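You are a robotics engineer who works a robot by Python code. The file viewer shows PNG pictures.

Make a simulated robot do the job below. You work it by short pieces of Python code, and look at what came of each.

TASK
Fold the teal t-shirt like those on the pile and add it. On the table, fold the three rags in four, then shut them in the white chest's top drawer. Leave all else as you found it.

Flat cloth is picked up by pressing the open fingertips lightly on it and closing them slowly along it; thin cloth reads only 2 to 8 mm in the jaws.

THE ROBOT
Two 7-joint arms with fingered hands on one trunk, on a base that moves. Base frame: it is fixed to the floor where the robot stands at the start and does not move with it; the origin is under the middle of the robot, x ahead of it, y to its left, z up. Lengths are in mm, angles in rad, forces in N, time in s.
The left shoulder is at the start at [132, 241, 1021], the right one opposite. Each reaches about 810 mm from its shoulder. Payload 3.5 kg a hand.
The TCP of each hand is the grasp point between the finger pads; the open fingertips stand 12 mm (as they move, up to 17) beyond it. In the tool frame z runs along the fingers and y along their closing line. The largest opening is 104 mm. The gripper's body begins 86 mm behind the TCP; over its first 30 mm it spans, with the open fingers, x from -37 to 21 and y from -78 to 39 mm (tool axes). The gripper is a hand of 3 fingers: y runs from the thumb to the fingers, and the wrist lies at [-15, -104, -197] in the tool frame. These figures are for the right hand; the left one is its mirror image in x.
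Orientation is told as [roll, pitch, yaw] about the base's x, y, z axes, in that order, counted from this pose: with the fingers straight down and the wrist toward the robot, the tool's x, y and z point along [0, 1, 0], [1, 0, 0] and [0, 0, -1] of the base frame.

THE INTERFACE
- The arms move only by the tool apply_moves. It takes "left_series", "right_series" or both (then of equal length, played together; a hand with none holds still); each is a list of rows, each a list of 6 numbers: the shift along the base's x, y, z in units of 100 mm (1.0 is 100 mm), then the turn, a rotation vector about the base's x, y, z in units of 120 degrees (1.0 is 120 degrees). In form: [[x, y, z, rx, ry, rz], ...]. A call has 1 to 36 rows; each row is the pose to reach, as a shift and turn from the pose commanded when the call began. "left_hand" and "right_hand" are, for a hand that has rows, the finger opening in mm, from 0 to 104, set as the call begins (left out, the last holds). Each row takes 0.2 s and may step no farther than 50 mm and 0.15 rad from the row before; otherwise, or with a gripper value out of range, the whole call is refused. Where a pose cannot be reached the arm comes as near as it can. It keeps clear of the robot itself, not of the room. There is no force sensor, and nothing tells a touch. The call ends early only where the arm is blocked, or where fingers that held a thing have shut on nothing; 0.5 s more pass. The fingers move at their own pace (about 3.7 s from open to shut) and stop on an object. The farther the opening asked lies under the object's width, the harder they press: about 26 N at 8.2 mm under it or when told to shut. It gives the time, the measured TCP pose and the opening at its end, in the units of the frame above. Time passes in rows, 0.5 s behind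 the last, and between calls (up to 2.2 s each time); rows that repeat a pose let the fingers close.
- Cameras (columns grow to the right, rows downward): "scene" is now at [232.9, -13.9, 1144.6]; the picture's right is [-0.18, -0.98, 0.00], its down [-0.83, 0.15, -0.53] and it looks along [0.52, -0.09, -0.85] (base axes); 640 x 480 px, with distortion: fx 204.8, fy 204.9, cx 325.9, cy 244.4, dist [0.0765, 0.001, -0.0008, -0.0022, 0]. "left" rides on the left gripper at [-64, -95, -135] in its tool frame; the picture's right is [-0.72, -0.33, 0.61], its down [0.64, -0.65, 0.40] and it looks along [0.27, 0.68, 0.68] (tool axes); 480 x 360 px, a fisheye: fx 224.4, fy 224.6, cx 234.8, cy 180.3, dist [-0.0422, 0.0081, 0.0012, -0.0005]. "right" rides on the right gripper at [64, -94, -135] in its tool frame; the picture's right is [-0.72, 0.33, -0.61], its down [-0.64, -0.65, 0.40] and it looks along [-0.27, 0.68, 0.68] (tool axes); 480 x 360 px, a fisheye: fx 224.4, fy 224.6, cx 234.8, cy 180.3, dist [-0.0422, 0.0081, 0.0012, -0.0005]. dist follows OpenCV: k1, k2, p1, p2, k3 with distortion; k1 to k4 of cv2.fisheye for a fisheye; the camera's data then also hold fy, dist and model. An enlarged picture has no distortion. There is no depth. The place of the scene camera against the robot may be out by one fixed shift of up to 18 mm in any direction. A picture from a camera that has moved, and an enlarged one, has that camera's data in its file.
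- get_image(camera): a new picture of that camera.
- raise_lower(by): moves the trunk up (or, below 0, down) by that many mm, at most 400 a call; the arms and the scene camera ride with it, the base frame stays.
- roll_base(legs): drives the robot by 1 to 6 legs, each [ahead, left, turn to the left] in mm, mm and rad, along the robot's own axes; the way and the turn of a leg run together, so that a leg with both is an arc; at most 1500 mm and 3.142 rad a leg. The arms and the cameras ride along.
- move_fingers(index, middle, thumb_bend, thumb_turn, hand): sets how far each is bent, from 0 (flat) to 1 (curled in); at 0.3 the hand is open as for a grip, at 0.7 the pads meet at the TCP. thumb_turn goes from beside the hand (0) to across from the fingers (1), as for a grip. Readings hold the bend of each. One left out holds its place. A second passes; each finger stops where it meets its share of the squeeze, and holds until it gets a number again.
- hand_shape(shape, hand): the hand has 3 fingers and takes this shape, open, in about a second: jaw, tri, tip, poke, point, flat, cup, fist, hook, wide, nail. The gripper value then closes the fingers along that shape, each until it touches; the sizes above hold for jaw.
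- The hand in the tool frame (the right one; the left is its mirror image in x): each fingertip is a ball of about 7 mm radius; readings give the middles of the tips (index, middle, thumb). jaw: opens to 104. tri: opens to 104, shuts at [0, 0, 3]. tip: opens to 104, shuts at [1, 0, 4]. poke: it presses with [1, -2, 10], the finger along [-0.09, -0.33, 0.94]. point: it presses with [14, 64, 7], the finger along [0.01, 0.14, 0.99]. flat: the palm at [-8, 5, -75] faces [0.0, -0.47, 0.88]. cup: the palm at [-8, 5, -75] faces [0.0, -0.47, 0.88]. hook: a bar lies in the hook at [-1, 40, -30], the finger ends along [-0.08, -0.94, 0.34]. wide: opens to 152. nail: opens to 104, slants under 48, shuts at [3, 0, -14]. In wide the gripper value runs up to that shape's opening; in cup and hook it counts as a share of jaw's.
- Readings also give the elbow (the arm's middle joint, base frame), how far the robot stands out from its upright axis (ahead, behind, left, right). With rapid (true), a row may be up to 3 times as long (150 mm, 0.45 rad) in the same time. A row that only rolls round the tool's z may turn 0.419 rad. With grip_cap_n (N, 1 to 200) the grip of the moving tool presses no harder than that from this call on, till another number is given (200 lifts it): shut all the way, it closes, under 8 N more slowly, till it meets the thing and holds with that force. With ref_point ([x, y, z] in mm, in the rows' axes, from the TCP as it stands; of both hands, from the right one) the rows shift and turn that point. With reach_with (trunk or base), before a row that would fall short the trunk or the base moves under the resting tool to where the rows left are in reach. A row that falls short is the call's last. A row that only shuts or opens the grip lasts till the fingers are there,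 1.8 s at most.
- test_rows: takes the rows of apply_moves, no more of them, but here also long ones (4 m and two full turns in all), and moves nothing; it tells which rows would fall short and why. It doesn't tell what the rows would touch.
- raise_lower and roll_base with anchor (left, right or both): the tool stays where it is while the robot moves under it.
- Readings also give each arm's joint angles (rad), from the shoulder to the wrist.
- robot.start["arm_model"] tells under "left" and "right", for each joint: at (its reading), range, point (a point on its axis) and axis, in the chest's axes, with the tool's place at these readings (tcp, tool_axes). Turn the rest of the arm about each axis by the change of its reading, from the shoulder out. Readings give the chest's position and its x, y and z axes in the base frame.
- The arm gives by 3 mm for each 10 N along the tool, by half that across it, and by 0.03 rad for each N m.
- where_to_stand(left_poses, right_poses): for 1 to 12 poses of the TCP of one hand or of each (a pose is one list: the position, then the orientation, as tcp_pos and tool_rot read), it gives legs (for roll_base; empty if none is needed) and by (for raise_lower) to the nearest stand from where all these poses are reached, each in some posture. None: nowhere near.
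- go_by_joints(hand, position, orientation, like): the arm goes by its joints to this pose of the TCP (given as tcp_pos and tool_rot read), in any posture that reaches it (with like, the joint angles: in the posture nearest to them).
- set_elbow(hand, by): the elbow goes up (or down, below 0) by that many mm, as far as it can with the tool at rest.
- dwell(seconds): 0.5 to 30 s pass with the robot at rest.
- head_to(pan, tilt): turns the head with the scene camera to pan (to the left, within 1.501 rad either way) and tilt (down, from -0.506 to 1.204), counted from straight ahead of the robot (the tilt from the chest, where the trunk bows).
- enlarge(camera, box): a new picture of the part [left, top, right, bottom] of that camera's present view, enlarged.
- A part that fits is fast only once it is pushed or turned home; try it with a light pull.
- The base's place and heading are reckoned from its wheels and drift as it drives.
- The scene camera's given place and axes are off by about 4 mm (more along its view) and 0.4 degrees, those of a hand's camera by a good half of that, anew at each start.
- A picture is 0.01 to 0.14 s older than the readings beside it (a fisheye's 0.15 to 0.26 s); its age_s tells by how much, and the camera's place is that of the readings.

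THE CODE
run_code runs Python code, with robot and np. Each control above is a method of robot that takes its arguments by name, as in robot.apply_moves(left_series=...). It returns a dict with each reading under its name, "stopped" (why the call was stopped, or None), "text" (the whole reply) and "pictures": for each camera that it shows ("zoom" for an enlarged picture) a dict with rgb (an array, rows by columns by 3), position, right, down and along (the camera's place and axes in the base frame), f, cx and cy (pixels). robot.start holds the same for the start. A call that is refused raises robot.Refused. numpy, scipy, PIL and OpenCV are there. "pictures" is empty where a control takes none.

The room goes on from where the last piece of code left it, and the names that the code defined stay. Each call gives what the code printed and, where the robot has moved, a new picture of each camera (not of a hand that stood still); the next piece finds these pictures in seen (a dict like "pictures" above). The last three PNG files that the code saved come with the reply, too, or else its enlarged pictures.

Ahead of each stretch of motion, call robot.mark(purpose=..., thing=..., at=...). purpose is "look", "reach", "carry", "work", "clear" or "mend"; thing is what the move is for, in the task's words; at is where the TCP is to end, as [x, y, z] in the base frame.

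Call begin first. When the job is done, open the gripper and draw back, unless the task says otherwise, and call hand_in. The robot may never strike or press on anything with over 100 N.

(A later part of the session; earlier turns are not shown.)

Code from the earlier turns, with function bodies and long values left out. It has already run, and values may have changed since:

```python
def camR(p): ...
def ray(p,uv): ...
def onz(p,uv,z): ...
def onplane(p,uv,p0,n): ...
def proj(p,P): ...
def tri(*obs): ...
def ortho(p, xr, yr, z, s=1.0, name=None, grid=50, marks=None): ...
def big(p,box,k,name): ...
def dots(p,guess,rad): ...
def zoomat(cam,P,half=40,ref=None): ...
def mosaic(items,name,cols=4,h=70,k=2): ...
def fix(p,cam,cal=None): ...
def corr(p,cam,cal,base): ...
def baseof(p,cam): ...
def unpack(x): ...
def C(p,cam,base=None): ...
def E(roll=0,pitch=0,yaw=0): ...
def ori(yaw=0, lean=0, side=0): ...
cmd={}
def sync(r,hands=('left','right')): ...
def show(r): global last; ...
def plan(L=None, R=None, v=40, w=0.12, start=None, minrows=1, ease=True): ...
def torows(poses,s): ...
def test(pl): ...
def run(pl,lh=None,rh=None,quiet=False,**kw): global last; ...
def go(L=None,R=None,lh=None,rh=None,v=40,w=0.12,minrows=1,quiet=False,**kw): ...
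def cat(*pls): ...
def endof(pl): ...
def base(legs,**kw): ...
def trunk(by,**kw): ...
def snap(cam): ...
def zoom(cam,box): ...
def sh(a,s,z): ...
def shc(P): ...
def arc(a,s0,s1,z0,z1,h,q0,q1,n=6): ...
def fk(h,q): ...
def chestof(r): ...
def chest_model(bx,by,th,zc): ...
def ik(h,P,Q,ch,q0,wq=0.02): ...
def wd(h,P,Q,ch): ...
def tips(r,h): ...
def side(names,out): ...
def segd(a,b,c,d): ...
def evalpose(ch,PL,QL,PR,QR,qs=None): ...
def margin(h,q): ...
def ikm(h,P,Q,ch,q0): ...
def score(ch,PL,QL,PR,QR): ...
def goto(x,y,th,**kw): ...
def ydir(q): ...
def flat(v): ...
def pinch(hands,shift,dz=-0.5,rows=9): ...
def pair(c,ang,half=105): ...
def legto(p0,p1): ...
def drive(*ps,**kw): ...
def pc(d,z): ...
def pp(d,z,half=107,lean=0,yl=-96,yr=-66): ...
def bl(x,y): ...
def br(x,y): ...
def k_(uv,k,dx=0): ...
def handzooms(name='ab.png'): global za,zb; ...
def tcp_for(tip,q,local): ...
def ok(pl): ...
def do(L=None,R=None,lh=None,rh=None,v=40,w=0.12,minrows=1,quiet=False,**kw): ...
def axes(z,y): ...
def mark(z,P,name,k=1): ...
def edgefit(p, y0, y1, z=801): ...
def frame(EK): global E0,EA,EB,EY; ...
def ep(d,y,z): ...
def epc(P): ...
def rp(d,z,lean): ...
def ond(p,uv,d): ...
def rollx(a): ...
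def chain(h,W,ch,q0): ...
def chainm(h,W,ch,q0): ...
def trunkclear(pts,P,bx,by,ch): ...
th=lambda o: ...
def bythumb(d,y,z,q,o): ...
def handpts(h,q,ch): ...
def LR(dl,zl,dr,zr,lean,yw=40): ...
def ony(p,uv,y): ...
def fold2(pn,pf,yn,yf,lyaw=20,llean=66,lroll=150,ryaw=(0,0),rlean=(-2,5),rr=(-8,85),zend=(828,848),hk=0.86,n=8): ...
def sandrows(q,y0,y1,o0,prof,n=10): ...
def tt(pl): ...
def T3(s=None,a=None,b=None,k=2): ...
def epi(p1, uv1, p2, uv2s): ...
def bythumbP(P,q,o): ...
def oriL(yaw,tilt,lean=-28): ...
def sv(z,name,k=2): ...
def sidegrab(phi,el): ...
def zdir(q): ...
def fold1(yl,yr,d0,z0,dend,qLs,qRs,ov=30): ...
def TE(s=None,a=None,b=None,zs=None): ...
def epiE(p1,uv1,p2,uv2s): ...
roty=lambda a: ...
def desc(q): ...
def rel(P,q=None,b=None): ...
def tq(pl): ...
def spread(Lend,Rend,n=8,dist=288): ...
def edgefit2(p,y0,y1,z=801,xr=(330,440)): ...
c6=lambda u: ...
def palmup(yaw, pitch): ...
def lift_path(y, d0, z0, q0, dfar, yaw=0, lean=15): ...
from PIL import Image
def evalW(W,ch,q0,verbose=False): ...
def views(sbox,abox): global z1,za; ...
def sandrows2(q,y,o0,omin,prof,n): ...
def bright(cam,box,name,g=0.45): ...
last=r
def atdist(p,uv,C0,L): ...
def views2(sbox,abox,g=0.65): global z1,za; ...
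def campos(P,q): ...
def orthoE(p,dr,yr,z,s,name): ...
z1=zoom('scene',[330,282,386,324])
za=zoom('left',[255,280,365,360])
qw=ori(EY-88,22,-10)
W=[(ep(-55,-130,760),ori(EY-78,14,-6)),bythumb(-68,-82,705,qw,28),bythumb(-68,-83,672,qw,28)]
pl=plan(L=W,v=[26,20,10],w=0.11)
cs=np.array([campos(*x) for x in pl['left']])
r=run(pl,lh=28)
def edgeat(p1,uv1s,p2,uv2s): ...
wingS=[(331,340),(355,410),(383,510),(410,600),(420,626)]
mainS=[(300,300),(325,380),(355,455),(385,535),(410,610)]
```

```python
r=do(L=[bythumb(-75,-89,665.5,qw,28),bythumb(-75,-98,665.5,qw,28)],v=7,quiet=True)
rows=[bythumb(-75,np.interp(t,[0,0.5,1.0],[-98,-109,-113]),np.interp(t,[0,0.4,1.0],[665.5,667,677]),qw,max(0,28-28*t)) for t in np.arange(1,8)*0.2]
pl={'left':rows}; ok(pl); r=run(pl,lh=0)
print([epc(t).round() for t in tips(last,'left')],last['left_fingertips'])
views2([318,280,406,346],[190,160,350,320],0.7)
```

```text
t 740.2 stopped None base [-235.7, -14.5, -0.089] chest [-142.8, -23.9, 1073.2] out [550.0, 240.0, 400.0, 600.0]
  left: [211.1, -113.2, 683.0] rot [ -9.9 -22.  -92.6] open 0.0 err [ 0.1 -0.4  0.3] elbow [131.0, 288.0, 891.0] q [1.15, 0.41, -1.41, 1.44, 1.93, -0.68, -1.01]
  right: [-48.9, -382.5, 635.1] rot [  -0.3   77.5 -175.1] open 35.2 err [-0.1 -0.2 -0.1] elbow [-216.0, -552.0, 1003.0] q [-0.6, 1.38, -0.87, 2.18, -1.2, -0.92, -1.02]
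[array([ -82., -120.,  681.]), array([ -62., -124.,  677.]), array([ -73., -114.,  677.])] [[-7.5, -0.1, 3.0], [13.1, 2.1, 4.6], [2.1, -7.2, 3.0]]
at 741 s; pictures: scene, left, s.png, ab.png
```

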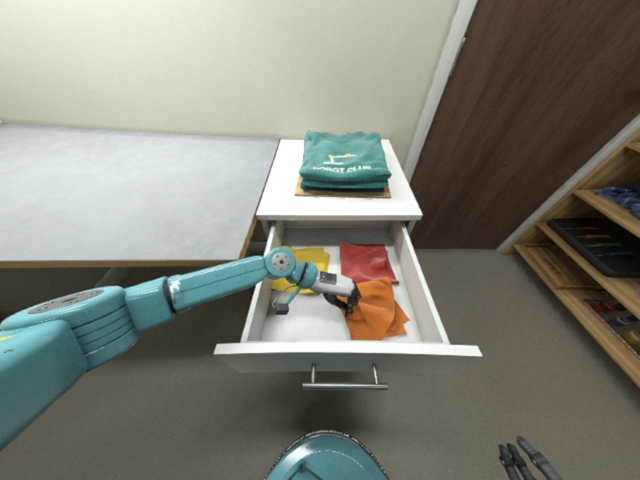

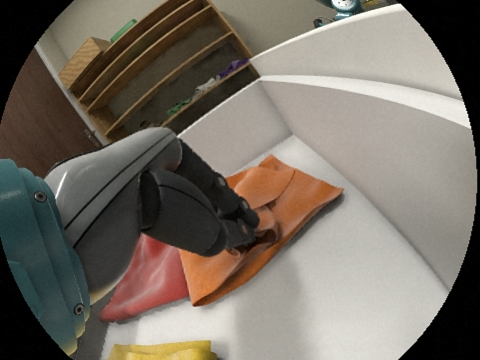

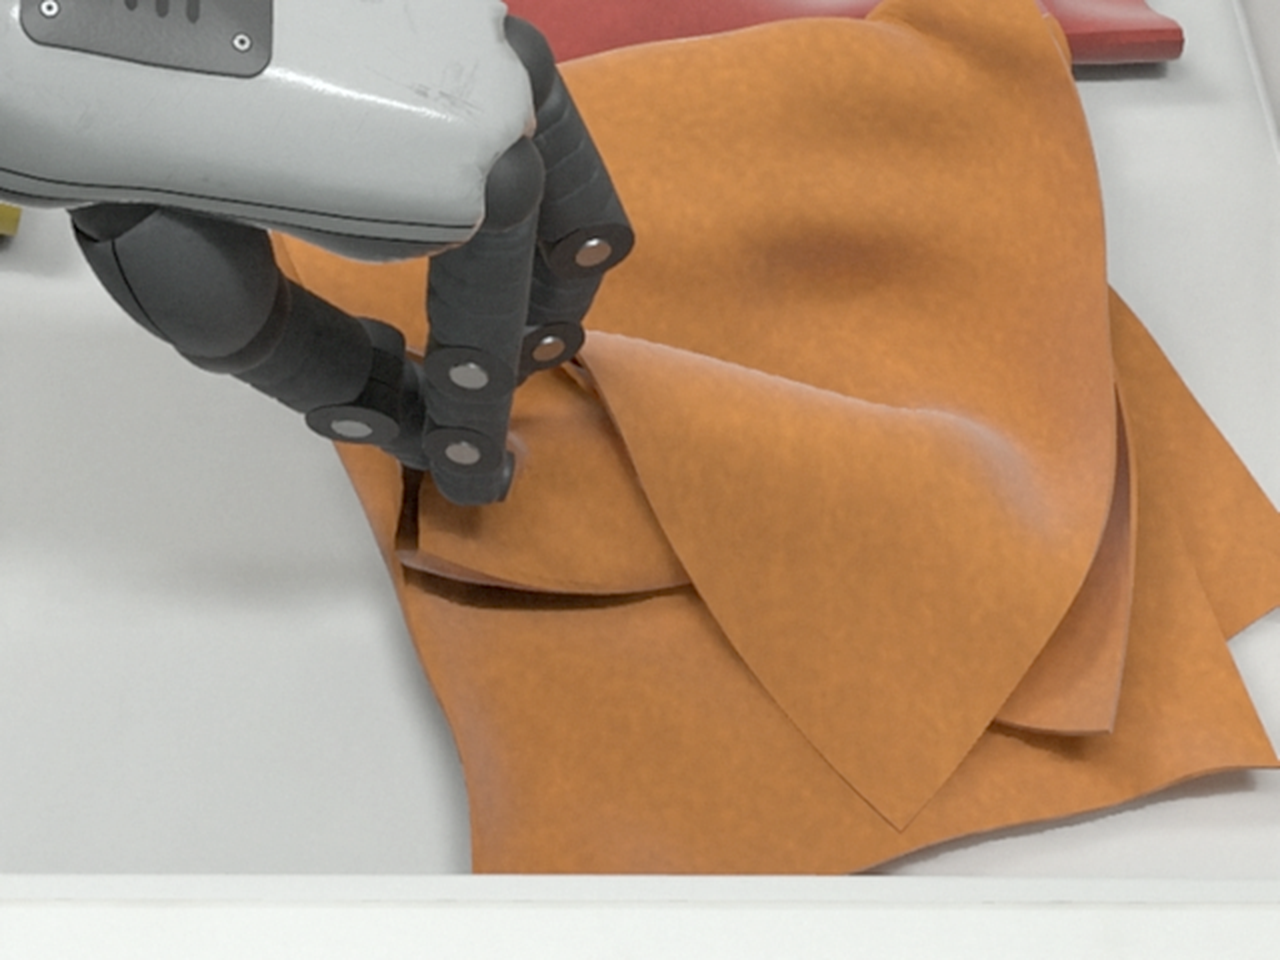

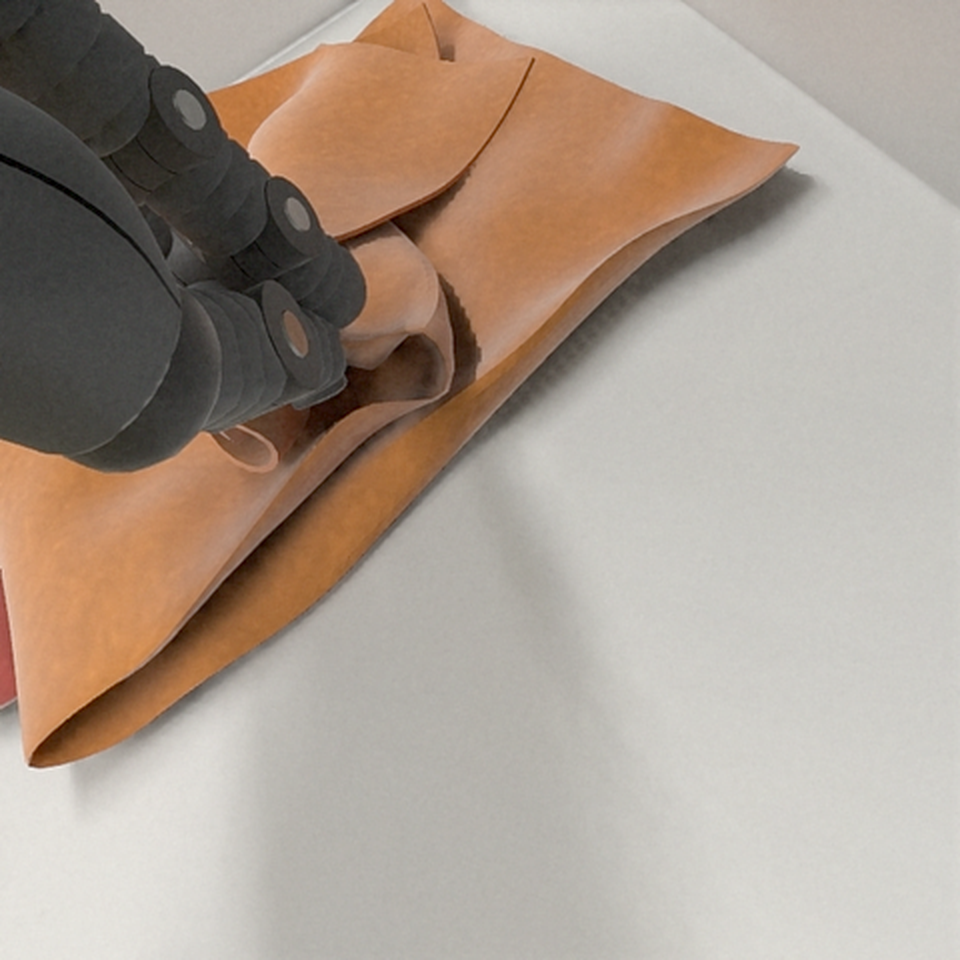

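```python
W=[(ep(-84,-121,703),ori(EY-88,16,-10)),(ep(-105,-124,711),ori(EY-88,11,-12)),(ep(-125,-127,700),ori(EY-88,9,-14)),(ep(-134,-128,686),ori(EY-88,9,-15))]
pl=plan(L=W,v=10,w=0.1); cs=np.array([campos(*x) for x in pl['left']]); print(cs.round().tolist()); assert ((cs[:,0]>-150)|(cs[:,2]>806)).all()
print(evalW(W,chestof(last),np.array(last['left_joint angles']),True)[:2])
ok(pl); r=run(pl); print(epc(r['left_elbow']).round(),[epc(t).round() for t in tips(last,'left')])
views2([318,280,418,355],[170,130,400,350],0.7)
```

```text
[[-123.0, 27.0, 802.0], [-128.0, 21.0, 817.0], [-133.0, 15.0, 828.0], [-140.0, 10.0, 837.0], [-147.0, 5.0, 843.0], [-153.0, 1.0, 841.0], [-159.0, -2.0, 838.0], [-163.0, -3.0, 832.0], [-166.0, -3.0, 823.0]]
   [1.29, 0.42, -1.52, 1.56, 1.79, -0.66, -0.73] 0.82 [-167.  276.  920.] [-40.  34. 858.]
   [1.36, 0.4, -1.59, 1.63, 1.7, -0.69, -0.52] 0.8 [-156.  271.  936.] [-54.  17. 877.]
   [1.35, 0.38, -1.62, 1.65, 1.66, -0.69, -0.45] 0.78 [-156.  265.  933.] [-67.   8. 869.]
   [1.32, 0.37, -1.64, 1.64, 1.66, -0.67, -0.46] 0.77 [-160.  263.  924.] [-73.   7. 854.]
([0.82, 0.8, 0.78, 0.77], [0.42, 0.4, 0.38, 0.37])
t 742.8 stopped None base [-235.7, -14.5, -0.089] chest [-142.7, -23.9, 1073.1] out [510.0, 240.0, 380.0, 600.0]
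  left: [150.8, -116.8, 685.9] rot [-14.8  -9.  -92.5] open 0.0 err [ 0.1 -0.1 -0.1] elbow [158.0, 275.0, 928.0] q [1.34, 0.37, -1.66, 1.64, 1.66, -0.65, -0.46]
  right: [-48.8, -382.5, 635.1] rot [  -0.3   77.5 -175.1] open 35.2 err [ 0.  -0.2 -0.1] elbow [-216.0, -552.0, 1003.0] q [-0.6, 1.38, -0.87, 2.18, -1.2, -0.92, -1.02]
[-159.  263.  928.] [array([-140., -129.,  684.]), array([-123., -132.,  678.]), array([-131., -124.,  683.])]
at 743 s; pictures: scene, left, s.png, ab.png
```

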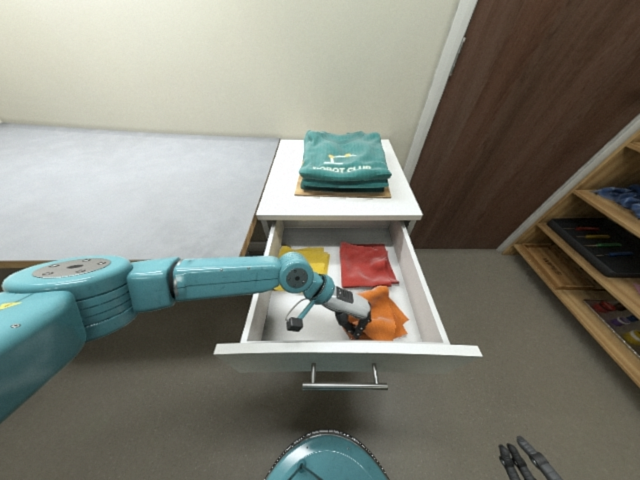

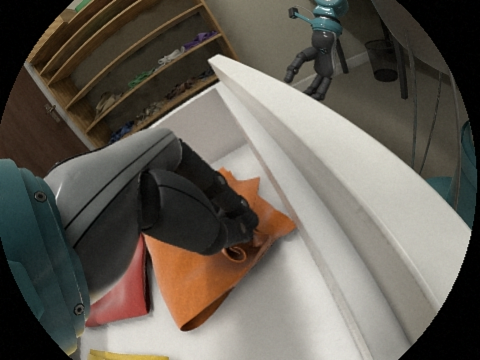

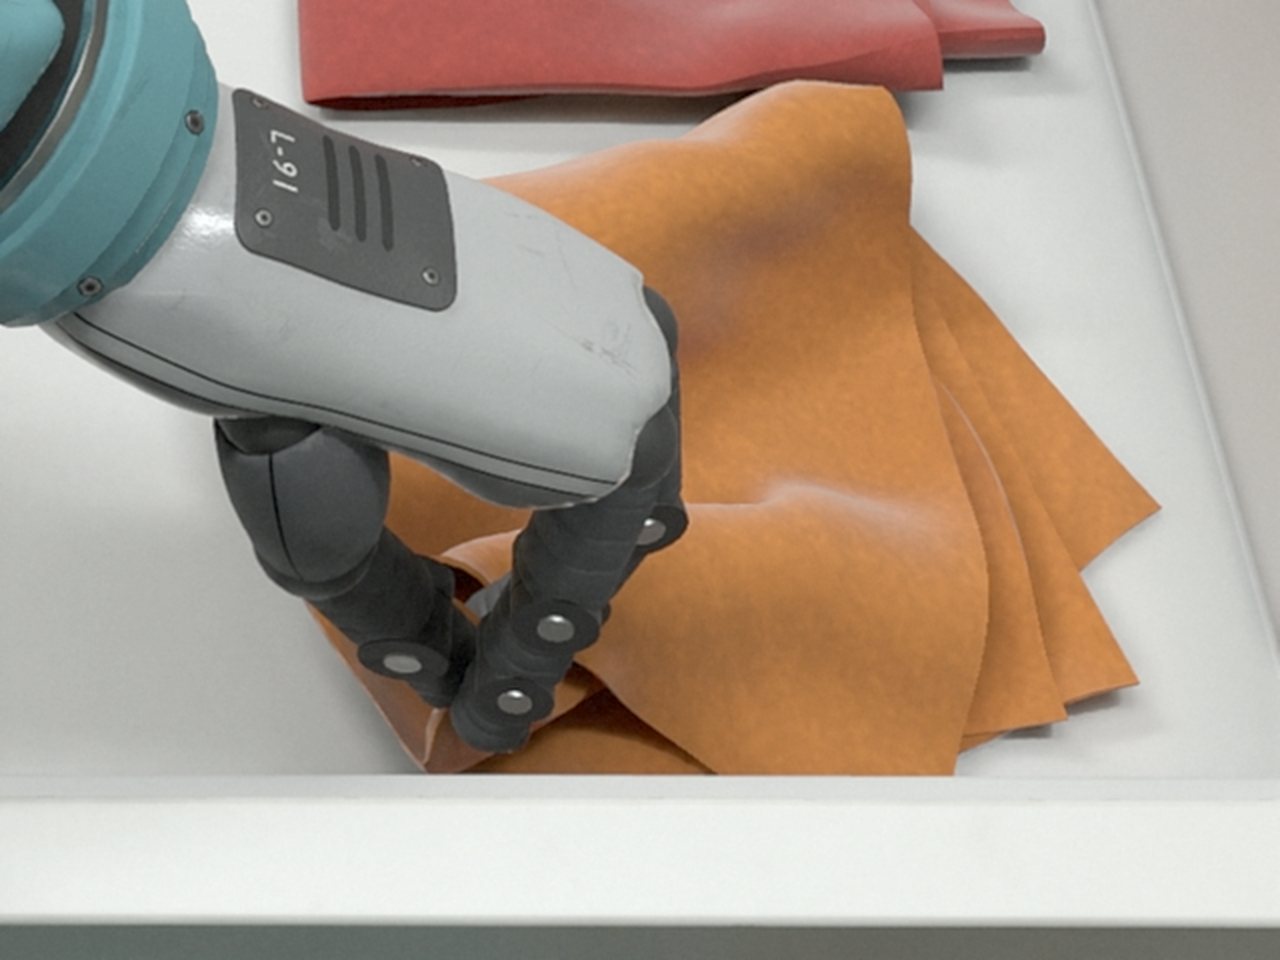

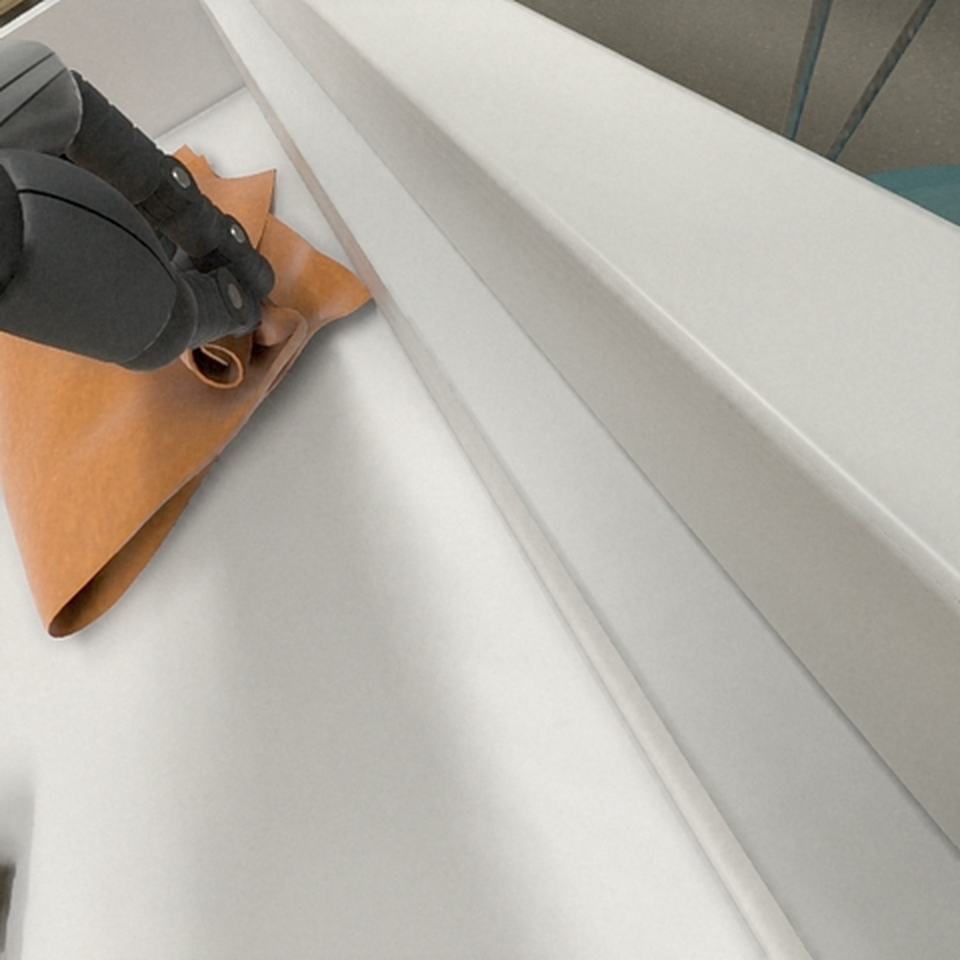

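```python
rows=[]
for t in np.arange(1,13)*0.2:
    o=min(28*t,22); q=ori(EY+np.interp(t,[0,0.6,2.0],[-88,-88,-100]),np.interp(t,[0,2],[9,12]),np.interp(t,[0,2],[-15,-20]))
    rows.append(bythumb(np.interp(t,[0,0.7,1.2,1.9,2.4],[-132,-130,-132,-142,-143]),np.interp(t,[0,0.7,1.2,2.4],[-124,-126,-131,-133]),np.interp(t,[0,0.7,1.2,1.9,2.4],[683,681,686,700,722]),q,o))
pl=cat({'left':rows},plan(L=[(ep(-105,-150,775),ori(EY-95,10,-8))],v=22,start={'left':rows[-1]}))
cs=np.array([campos(*x) for x in pl['left']]); assert ((cs[:,0]>-150)|(cs[:,2]>806)).all()
print(epc(rows[-1][0]).round())
ok(pl); r=run(pl,lh=22); print(epc(r['left_elbow']).round())
views2([318,280,418,355],[220,160,440,360],0.7)
orthoE(snap('left'),(-190,40),(-300,-40),655,4,'b.png'); print(epc(np.array(za['position'])).round())
```

```text
[-145. -151.  729.]
t 746.4 stopped None base [-235.7, -14.5, -0.089] chest [-142.6, -24.0, 1072.7] out [530.0, 240.0, 360.0, 600.0]
  left: [178.0, -141.5, 775.7] rot [ -7.8 -10.3 -99.7] open 22.1 err [ 0.2 -0.5  0.7] elbow [183.0, 259.0, 976.0] q [1.52, 0.32, -1.58, 1.68, 1.73, -0.77, -0.47]
  right: [-48.9, -382.5, 635.1] rot [  -0.3   77.5 -175.1] open 35.2 err [-0.1 -0.2 -0.1] elbow [-216.0, -552.0, 1003.0] q [-0.61, 1.38, -0.87, 2.18, -1.2, -0.92, -1.02]
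[-132.  249.  976.]
[-139.  -30.  898.]
at 746 s; pictures: scene, left, s.png, ab.png, b.png
```

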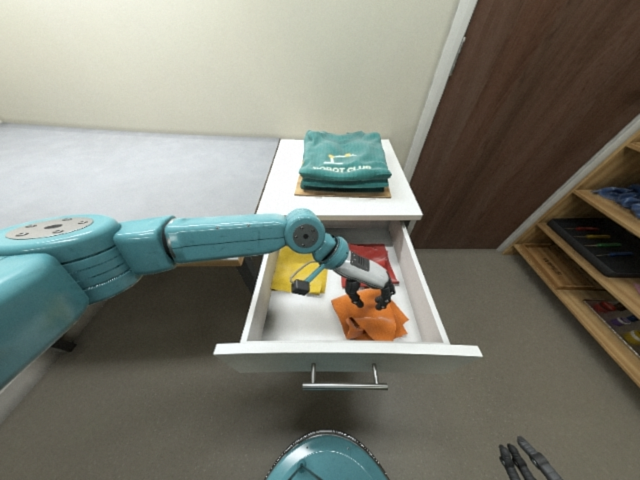

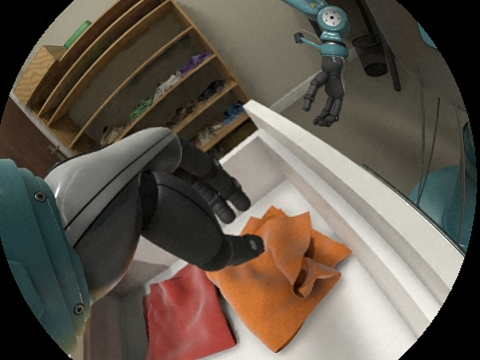

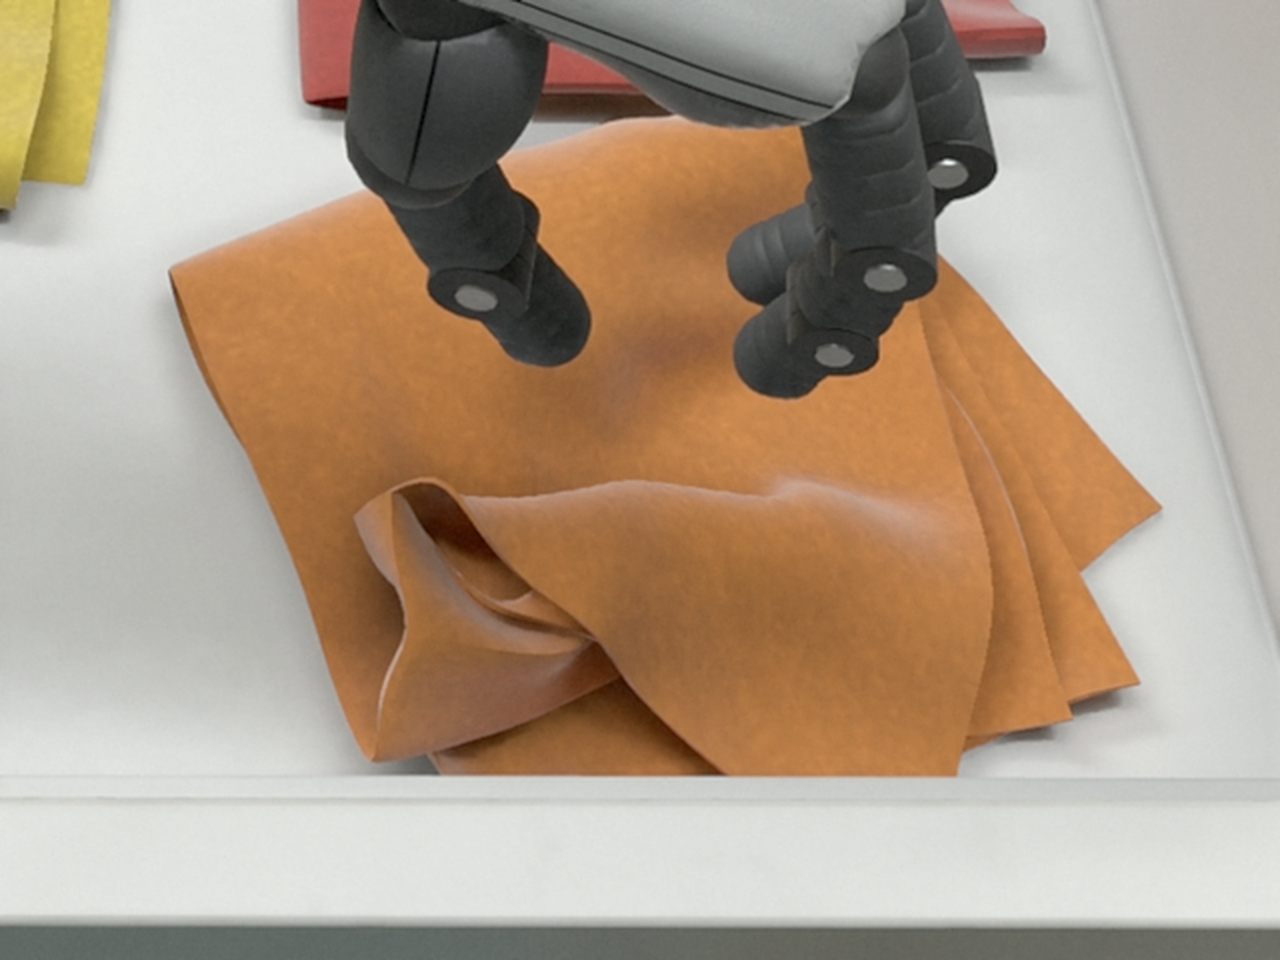

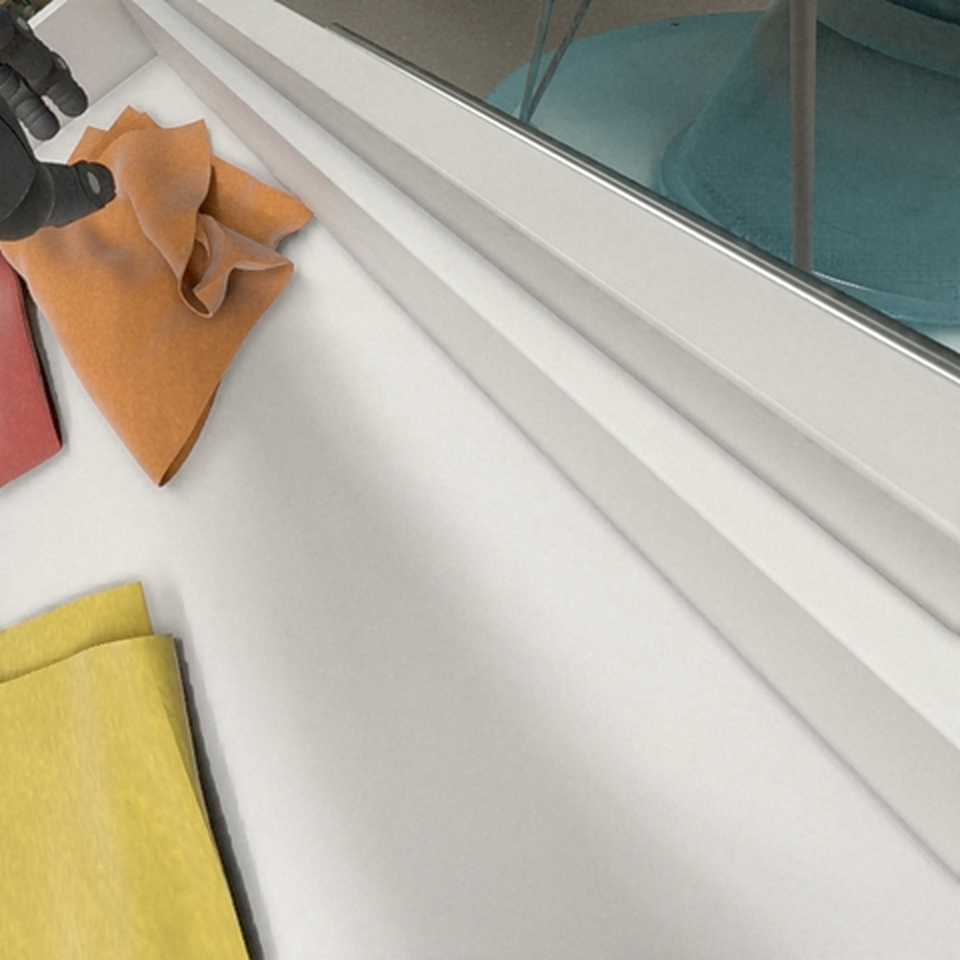

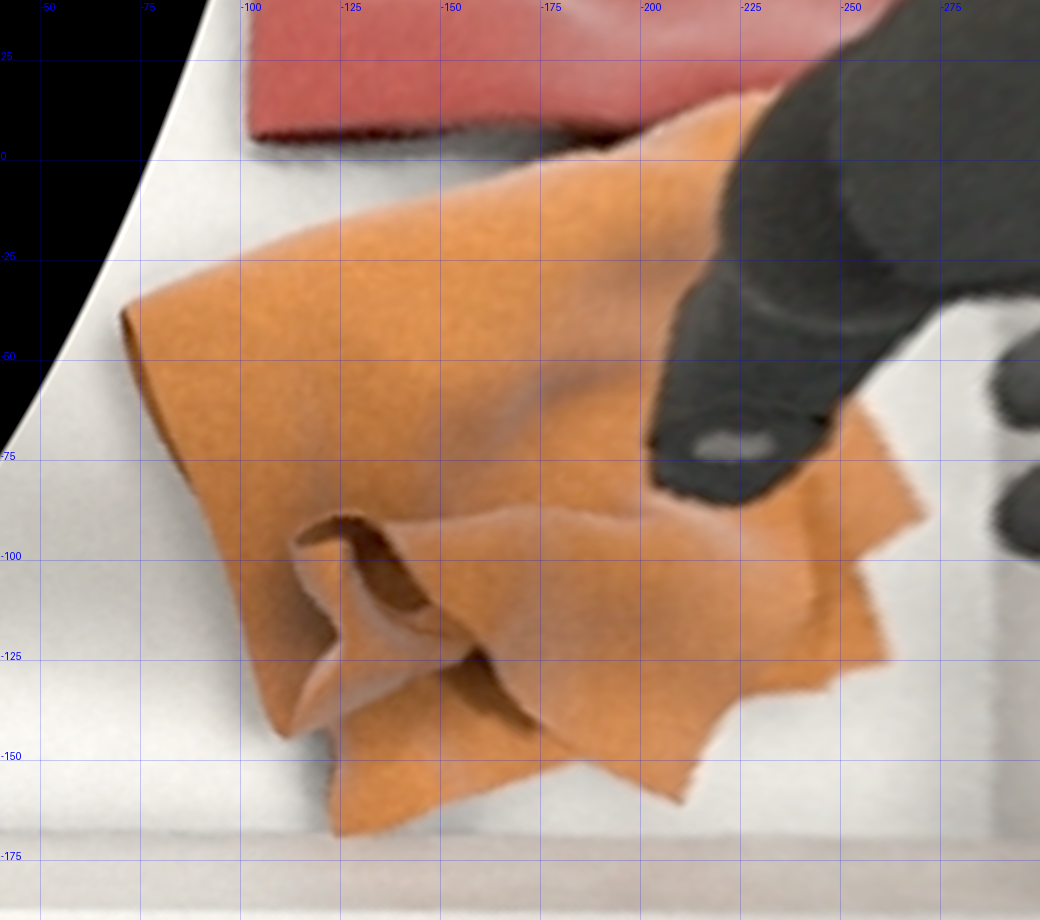

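```python
print('fold corner'); TE((170,271),(162,487))
print('wing hinge'); TE((372,760),(293,267))
print('wing corner'); TE((356,515),(208,316))
print('lower corner',epc(onz(za,k_((313,215),2),650)).round())
ch=chestof(last); q0=np.array(last['left_joint angles'])
for hd,ln in [(-130,15),(-150,20),(-165,22),(-180,22)]:
    W=[(ep(-70,-120,695),ori(EY-90,12)),(ep(-100,-118,735),ori(EY+(hd-90)/2,15)),(ep(-135,-112,675),ori(EY+hd,ln))]
    o=chainm('left',W,ch,q0); print(hd,[round(float(x[1]),2) for x in o],o[-1][0].round(2),epc(o[-1][2][3]).round(),epc(o[-1][2][5]).round(),campos(*W[-1]).round()); tt(plan(L=W,v=20))
```

```text
fold corner
[-38.9 -70.2 658.6] [0.6 0.6]
wing hinge
[-142.3 -106.7  666.3] [0.1 0.1]
wing corner
[ -98.1 -106.4  675. ] [0.6 0.6]
lower corner [-168. -126.  650.]
-130 [0.81, 0.8, 0.66] [ 1.3  0.3 -1.6  1.4  2.  -1.1 -1.5] [-157.  230.  914.] [-26.  -5. 838.] [-99.  36. 786.]
12 every row is in reach left 
-150 [0.81, 0.72, 0.44] [ 1.3  0.  -1.6  0.9  2.1 -1.5 -1.9] [-150.  162.  919.] [ 16. -42. 825.] [-42.  19. 774.]
14 every row is in reach left 
-165 [0.81, 0.64, 0.16] [ 1.4 -0.2 -1.9  0.5  2.4 -1.7 -2.2] [-157.   82.  941.] [ 34. -82. 819.] [ -8.  -9. 769.]
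16 every row is in reach left 
-180 [0.81, 0.58, -0.12] [ 1.3 -0.4 -1.6  0.3  1.9 -1.9 -2.4] [-180.   36.  940.] [  25. -117.  828.] [ 14. -45. 769.]
18 left hand would fall short: row 18 (row 18: joint 2 at its end (1 is at the shoulder); short by 17.0 mm and 0.122 rad; the last pose is in reach with the trunk moved by -100.0 mm; with reach_with the robot looks for a place from which the rows are in reach) left
at 746 s; pictures: scene
```

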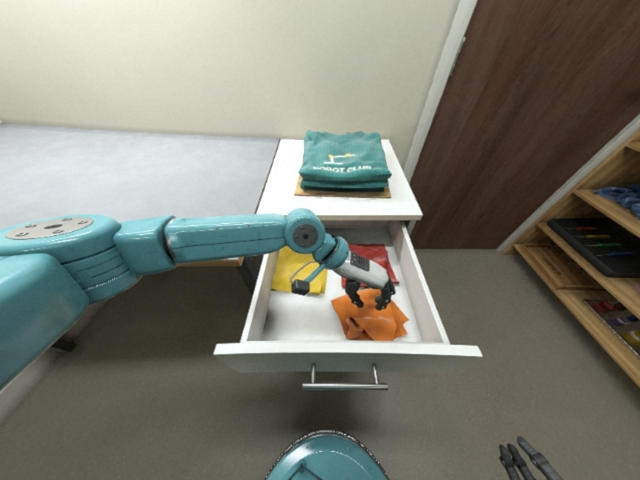

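```python
qc=ori(EY-85,15)
robot.mark(purpose='mend',thing='orange rag',at=ep(0,-97,675).round().tolist())
W=[bythumb(-60,-66,720,qc,22),bythumb(-55,-60,680,qc,22),bythumb(-55,-61,654.5,qc,22)]
pl=plan(L=W,v=[28,20,10]); cs=np.array([campos(*x) for x in pl['left']]); assert ((cs[:,0]>-150)|(cs[:,2]>806)).all()
ok(pl); r=run(pl,quiet=True)
if r['stopped'] is None:
    rows=[bythumb(np.interp(t,[0,0.8],[-55,-53]),np.interp(t,[0,0.5,0.8],[-61,-78,-83]),np.interp(t,[0,0.4,0.9],[654.5,654.5,661]),qc,max(0,22-28*t)) for t in np.arange(1,7)*0.2]
    pl={'left':rows}; ok(pl); r=run(pl,lh=0)
print([epc(t).round() for t in tips(last,'left')],last['left_fingertips'],epc(r['left_elbow']).round())
views2([318,280,418,355],[170,130,400,350],0.7)
```

```text
t 750.1 stopped None base [-235.7, -14.5, -0.089] chest [-142.4, -23.9, 1072.2] out [530.0, 240.0, 420.0, 600.0]
  left: [234.6, -86.0, 666.1] rot [  0.  -15.2 -89.7] open 0.0 err [-0.6 -0.6  0.1] elbow [143.0, 310.0, 918.0] q [1.27, 0.49, -1.6, 1.58, 1.62, -0.48, -0.7]
  right: [-48.8, -382.5, 635.1] rot [  -0.3   77.5 -175.1] open 35.2 err [ 0.  -0.2 -0.1] elbow [-215.0, -552.0, 1003.0] q [-0.61, 1.38, -0.87, 2.18, -1.2, -0.92, -1.02]
[array([-60., -95., 663.]), array([-42., -91., 661.]), array([-52., -88., 661.])] [[-7.1, 3.0, 4.1], [11.3, -0.3, 4.8], [0.8, -4.0, 4.1]] [-176.  297.  918.]
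at 750 s; pictures: scene, left, s.png, ab.png
```

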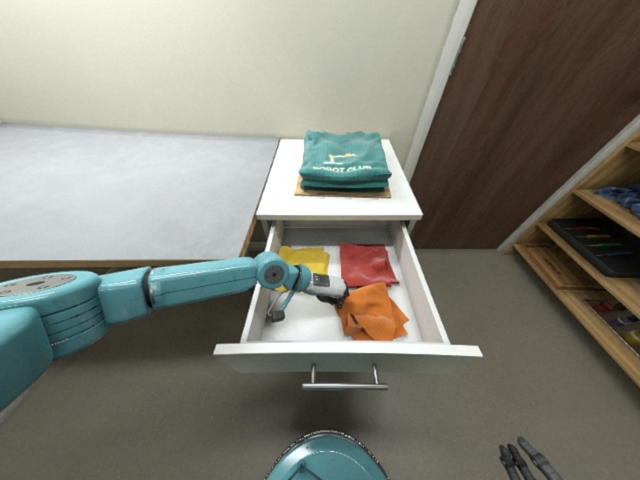

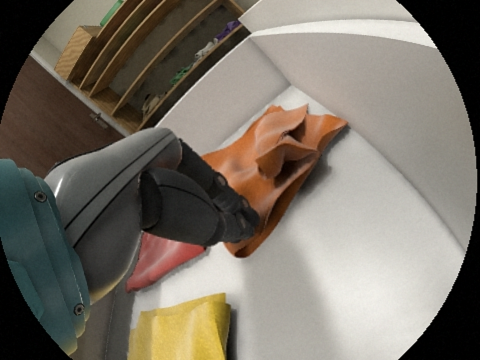

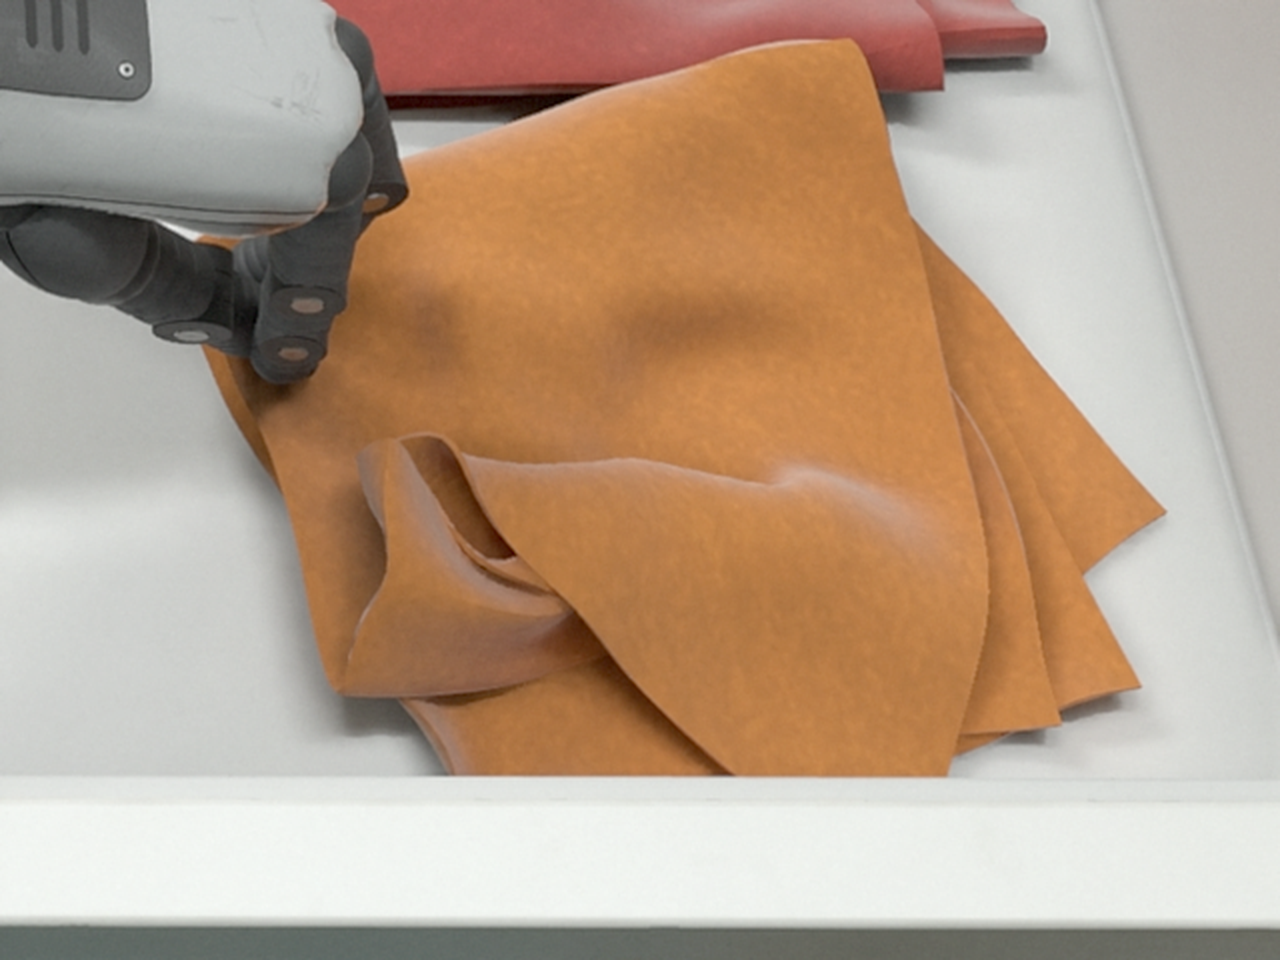

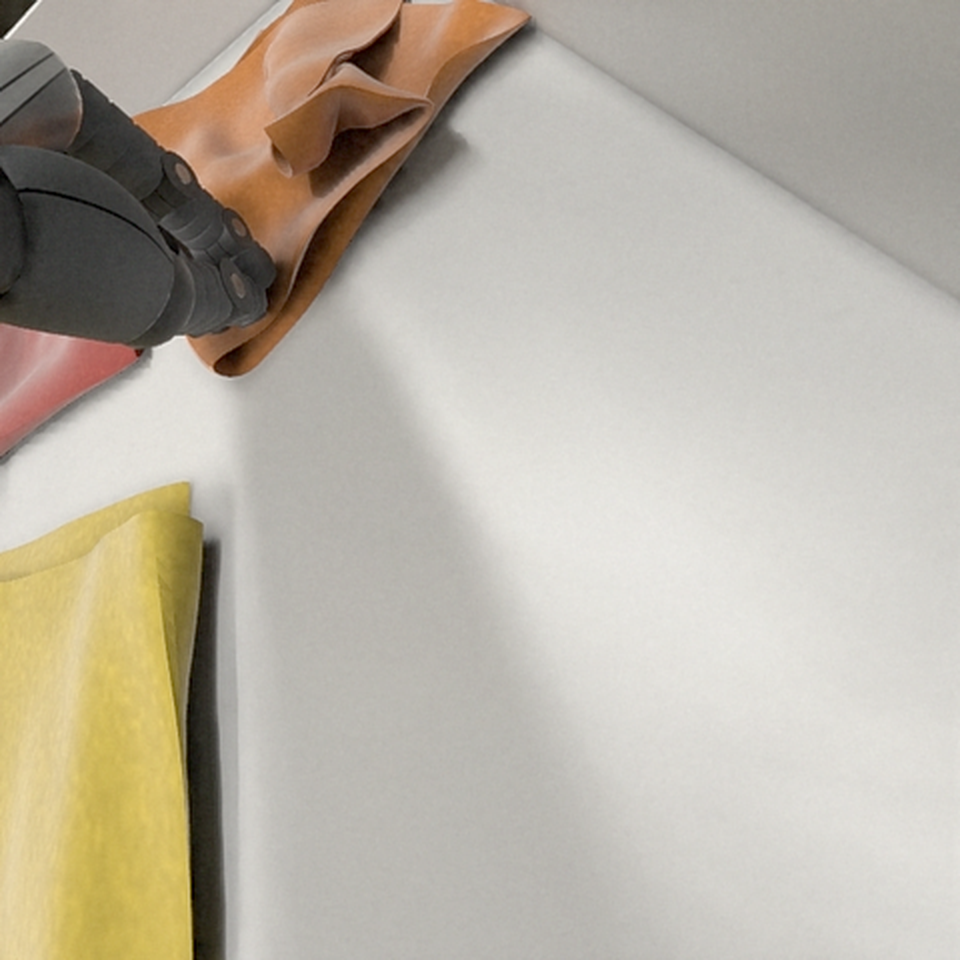

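```python
P=epc(cmd['left'][0]); print(P.round(1))
r=do(L=[(ep(P[0],P[1]-2,662.5),qc),(ep(P[0]+20,P[1]-3,662.5),qc),(ep(P[0]+40,P[1]-3,662.5),qc)],v=[3,9,9])
views2([318,270,418,345],[170,130,400,350],0.7)
```

```text
[-52.4 -89.9 666. ]
t 754.0 stopped None base [-235.7, -14.5, -0.089] chest [-142.6, -23.9, 1072.7] out [570.0, 240.0, 400.0, 600.0]
  left: [274.4, -92.1, 663.0] rot [  0.  -15.2 -89.7] open 0.0 err [-0.4 -0.5  0.5] elbow [147.0, 286.0, 912.0] q [1.26, 0.4, -1.52, 1.37, 1.79, -0.57, -0.93]
  right: [-48.9, -382.5, 635.1] rot [  -0.3   77.5 -175.1] open 35.2 err [-0.1 -0.2 -0.1] elbow [-216.0, -552.0, 1003.0] q [-0.61, 1.38, -0.87, 2.18, -1.2, -0.92, -1.02]
at 754 s; pictures: scene, left, s.png, ab.png
```

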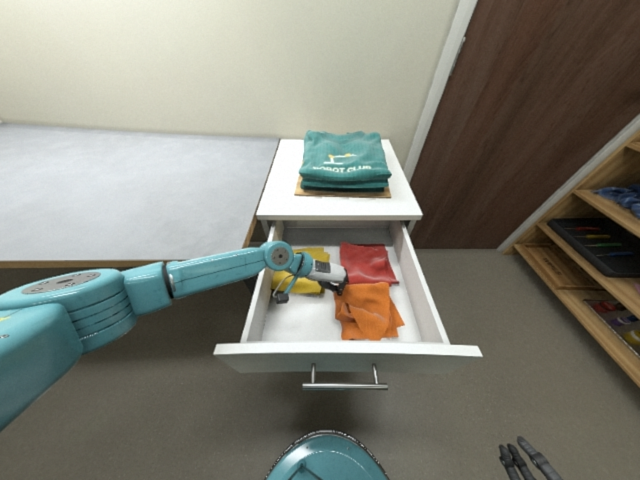

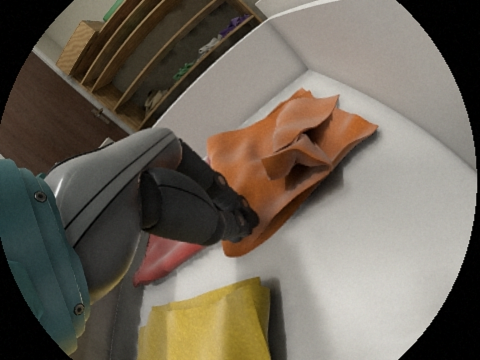

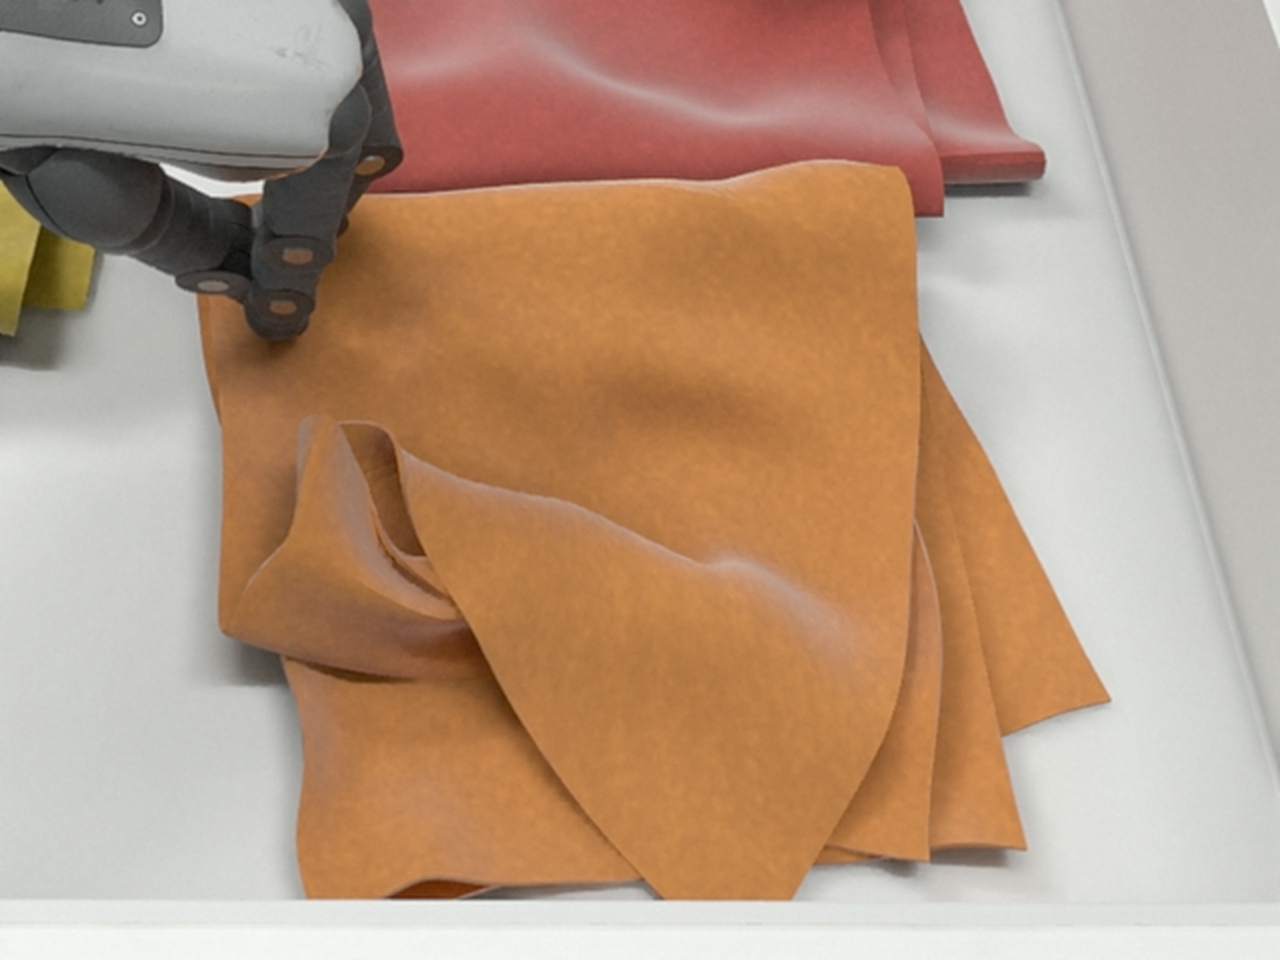

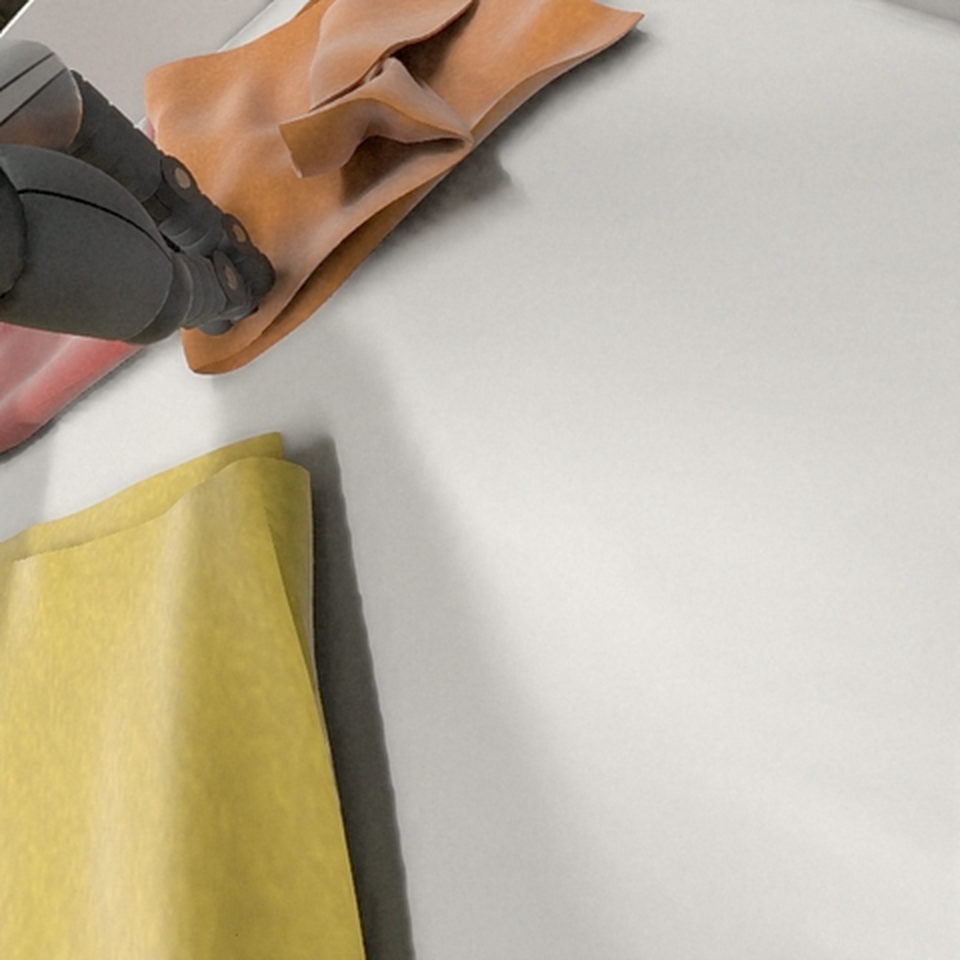

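```python
z1=zoom('scene',[330,290,378,326]); za=zoom('left',[245,125,345,205])
for z,n in((z1,'s.png'),(za,'ab.png')):
    im=(255*(z['rgb']/255.)**0.7).astype(np.uint8)
    Image.fromarray(im).resize((im.shape[1]*2,im.shape[0]*2),Image.LANCZOS).save(n)
```

```text
at 754 s; pictures: s.png, ab.png
```

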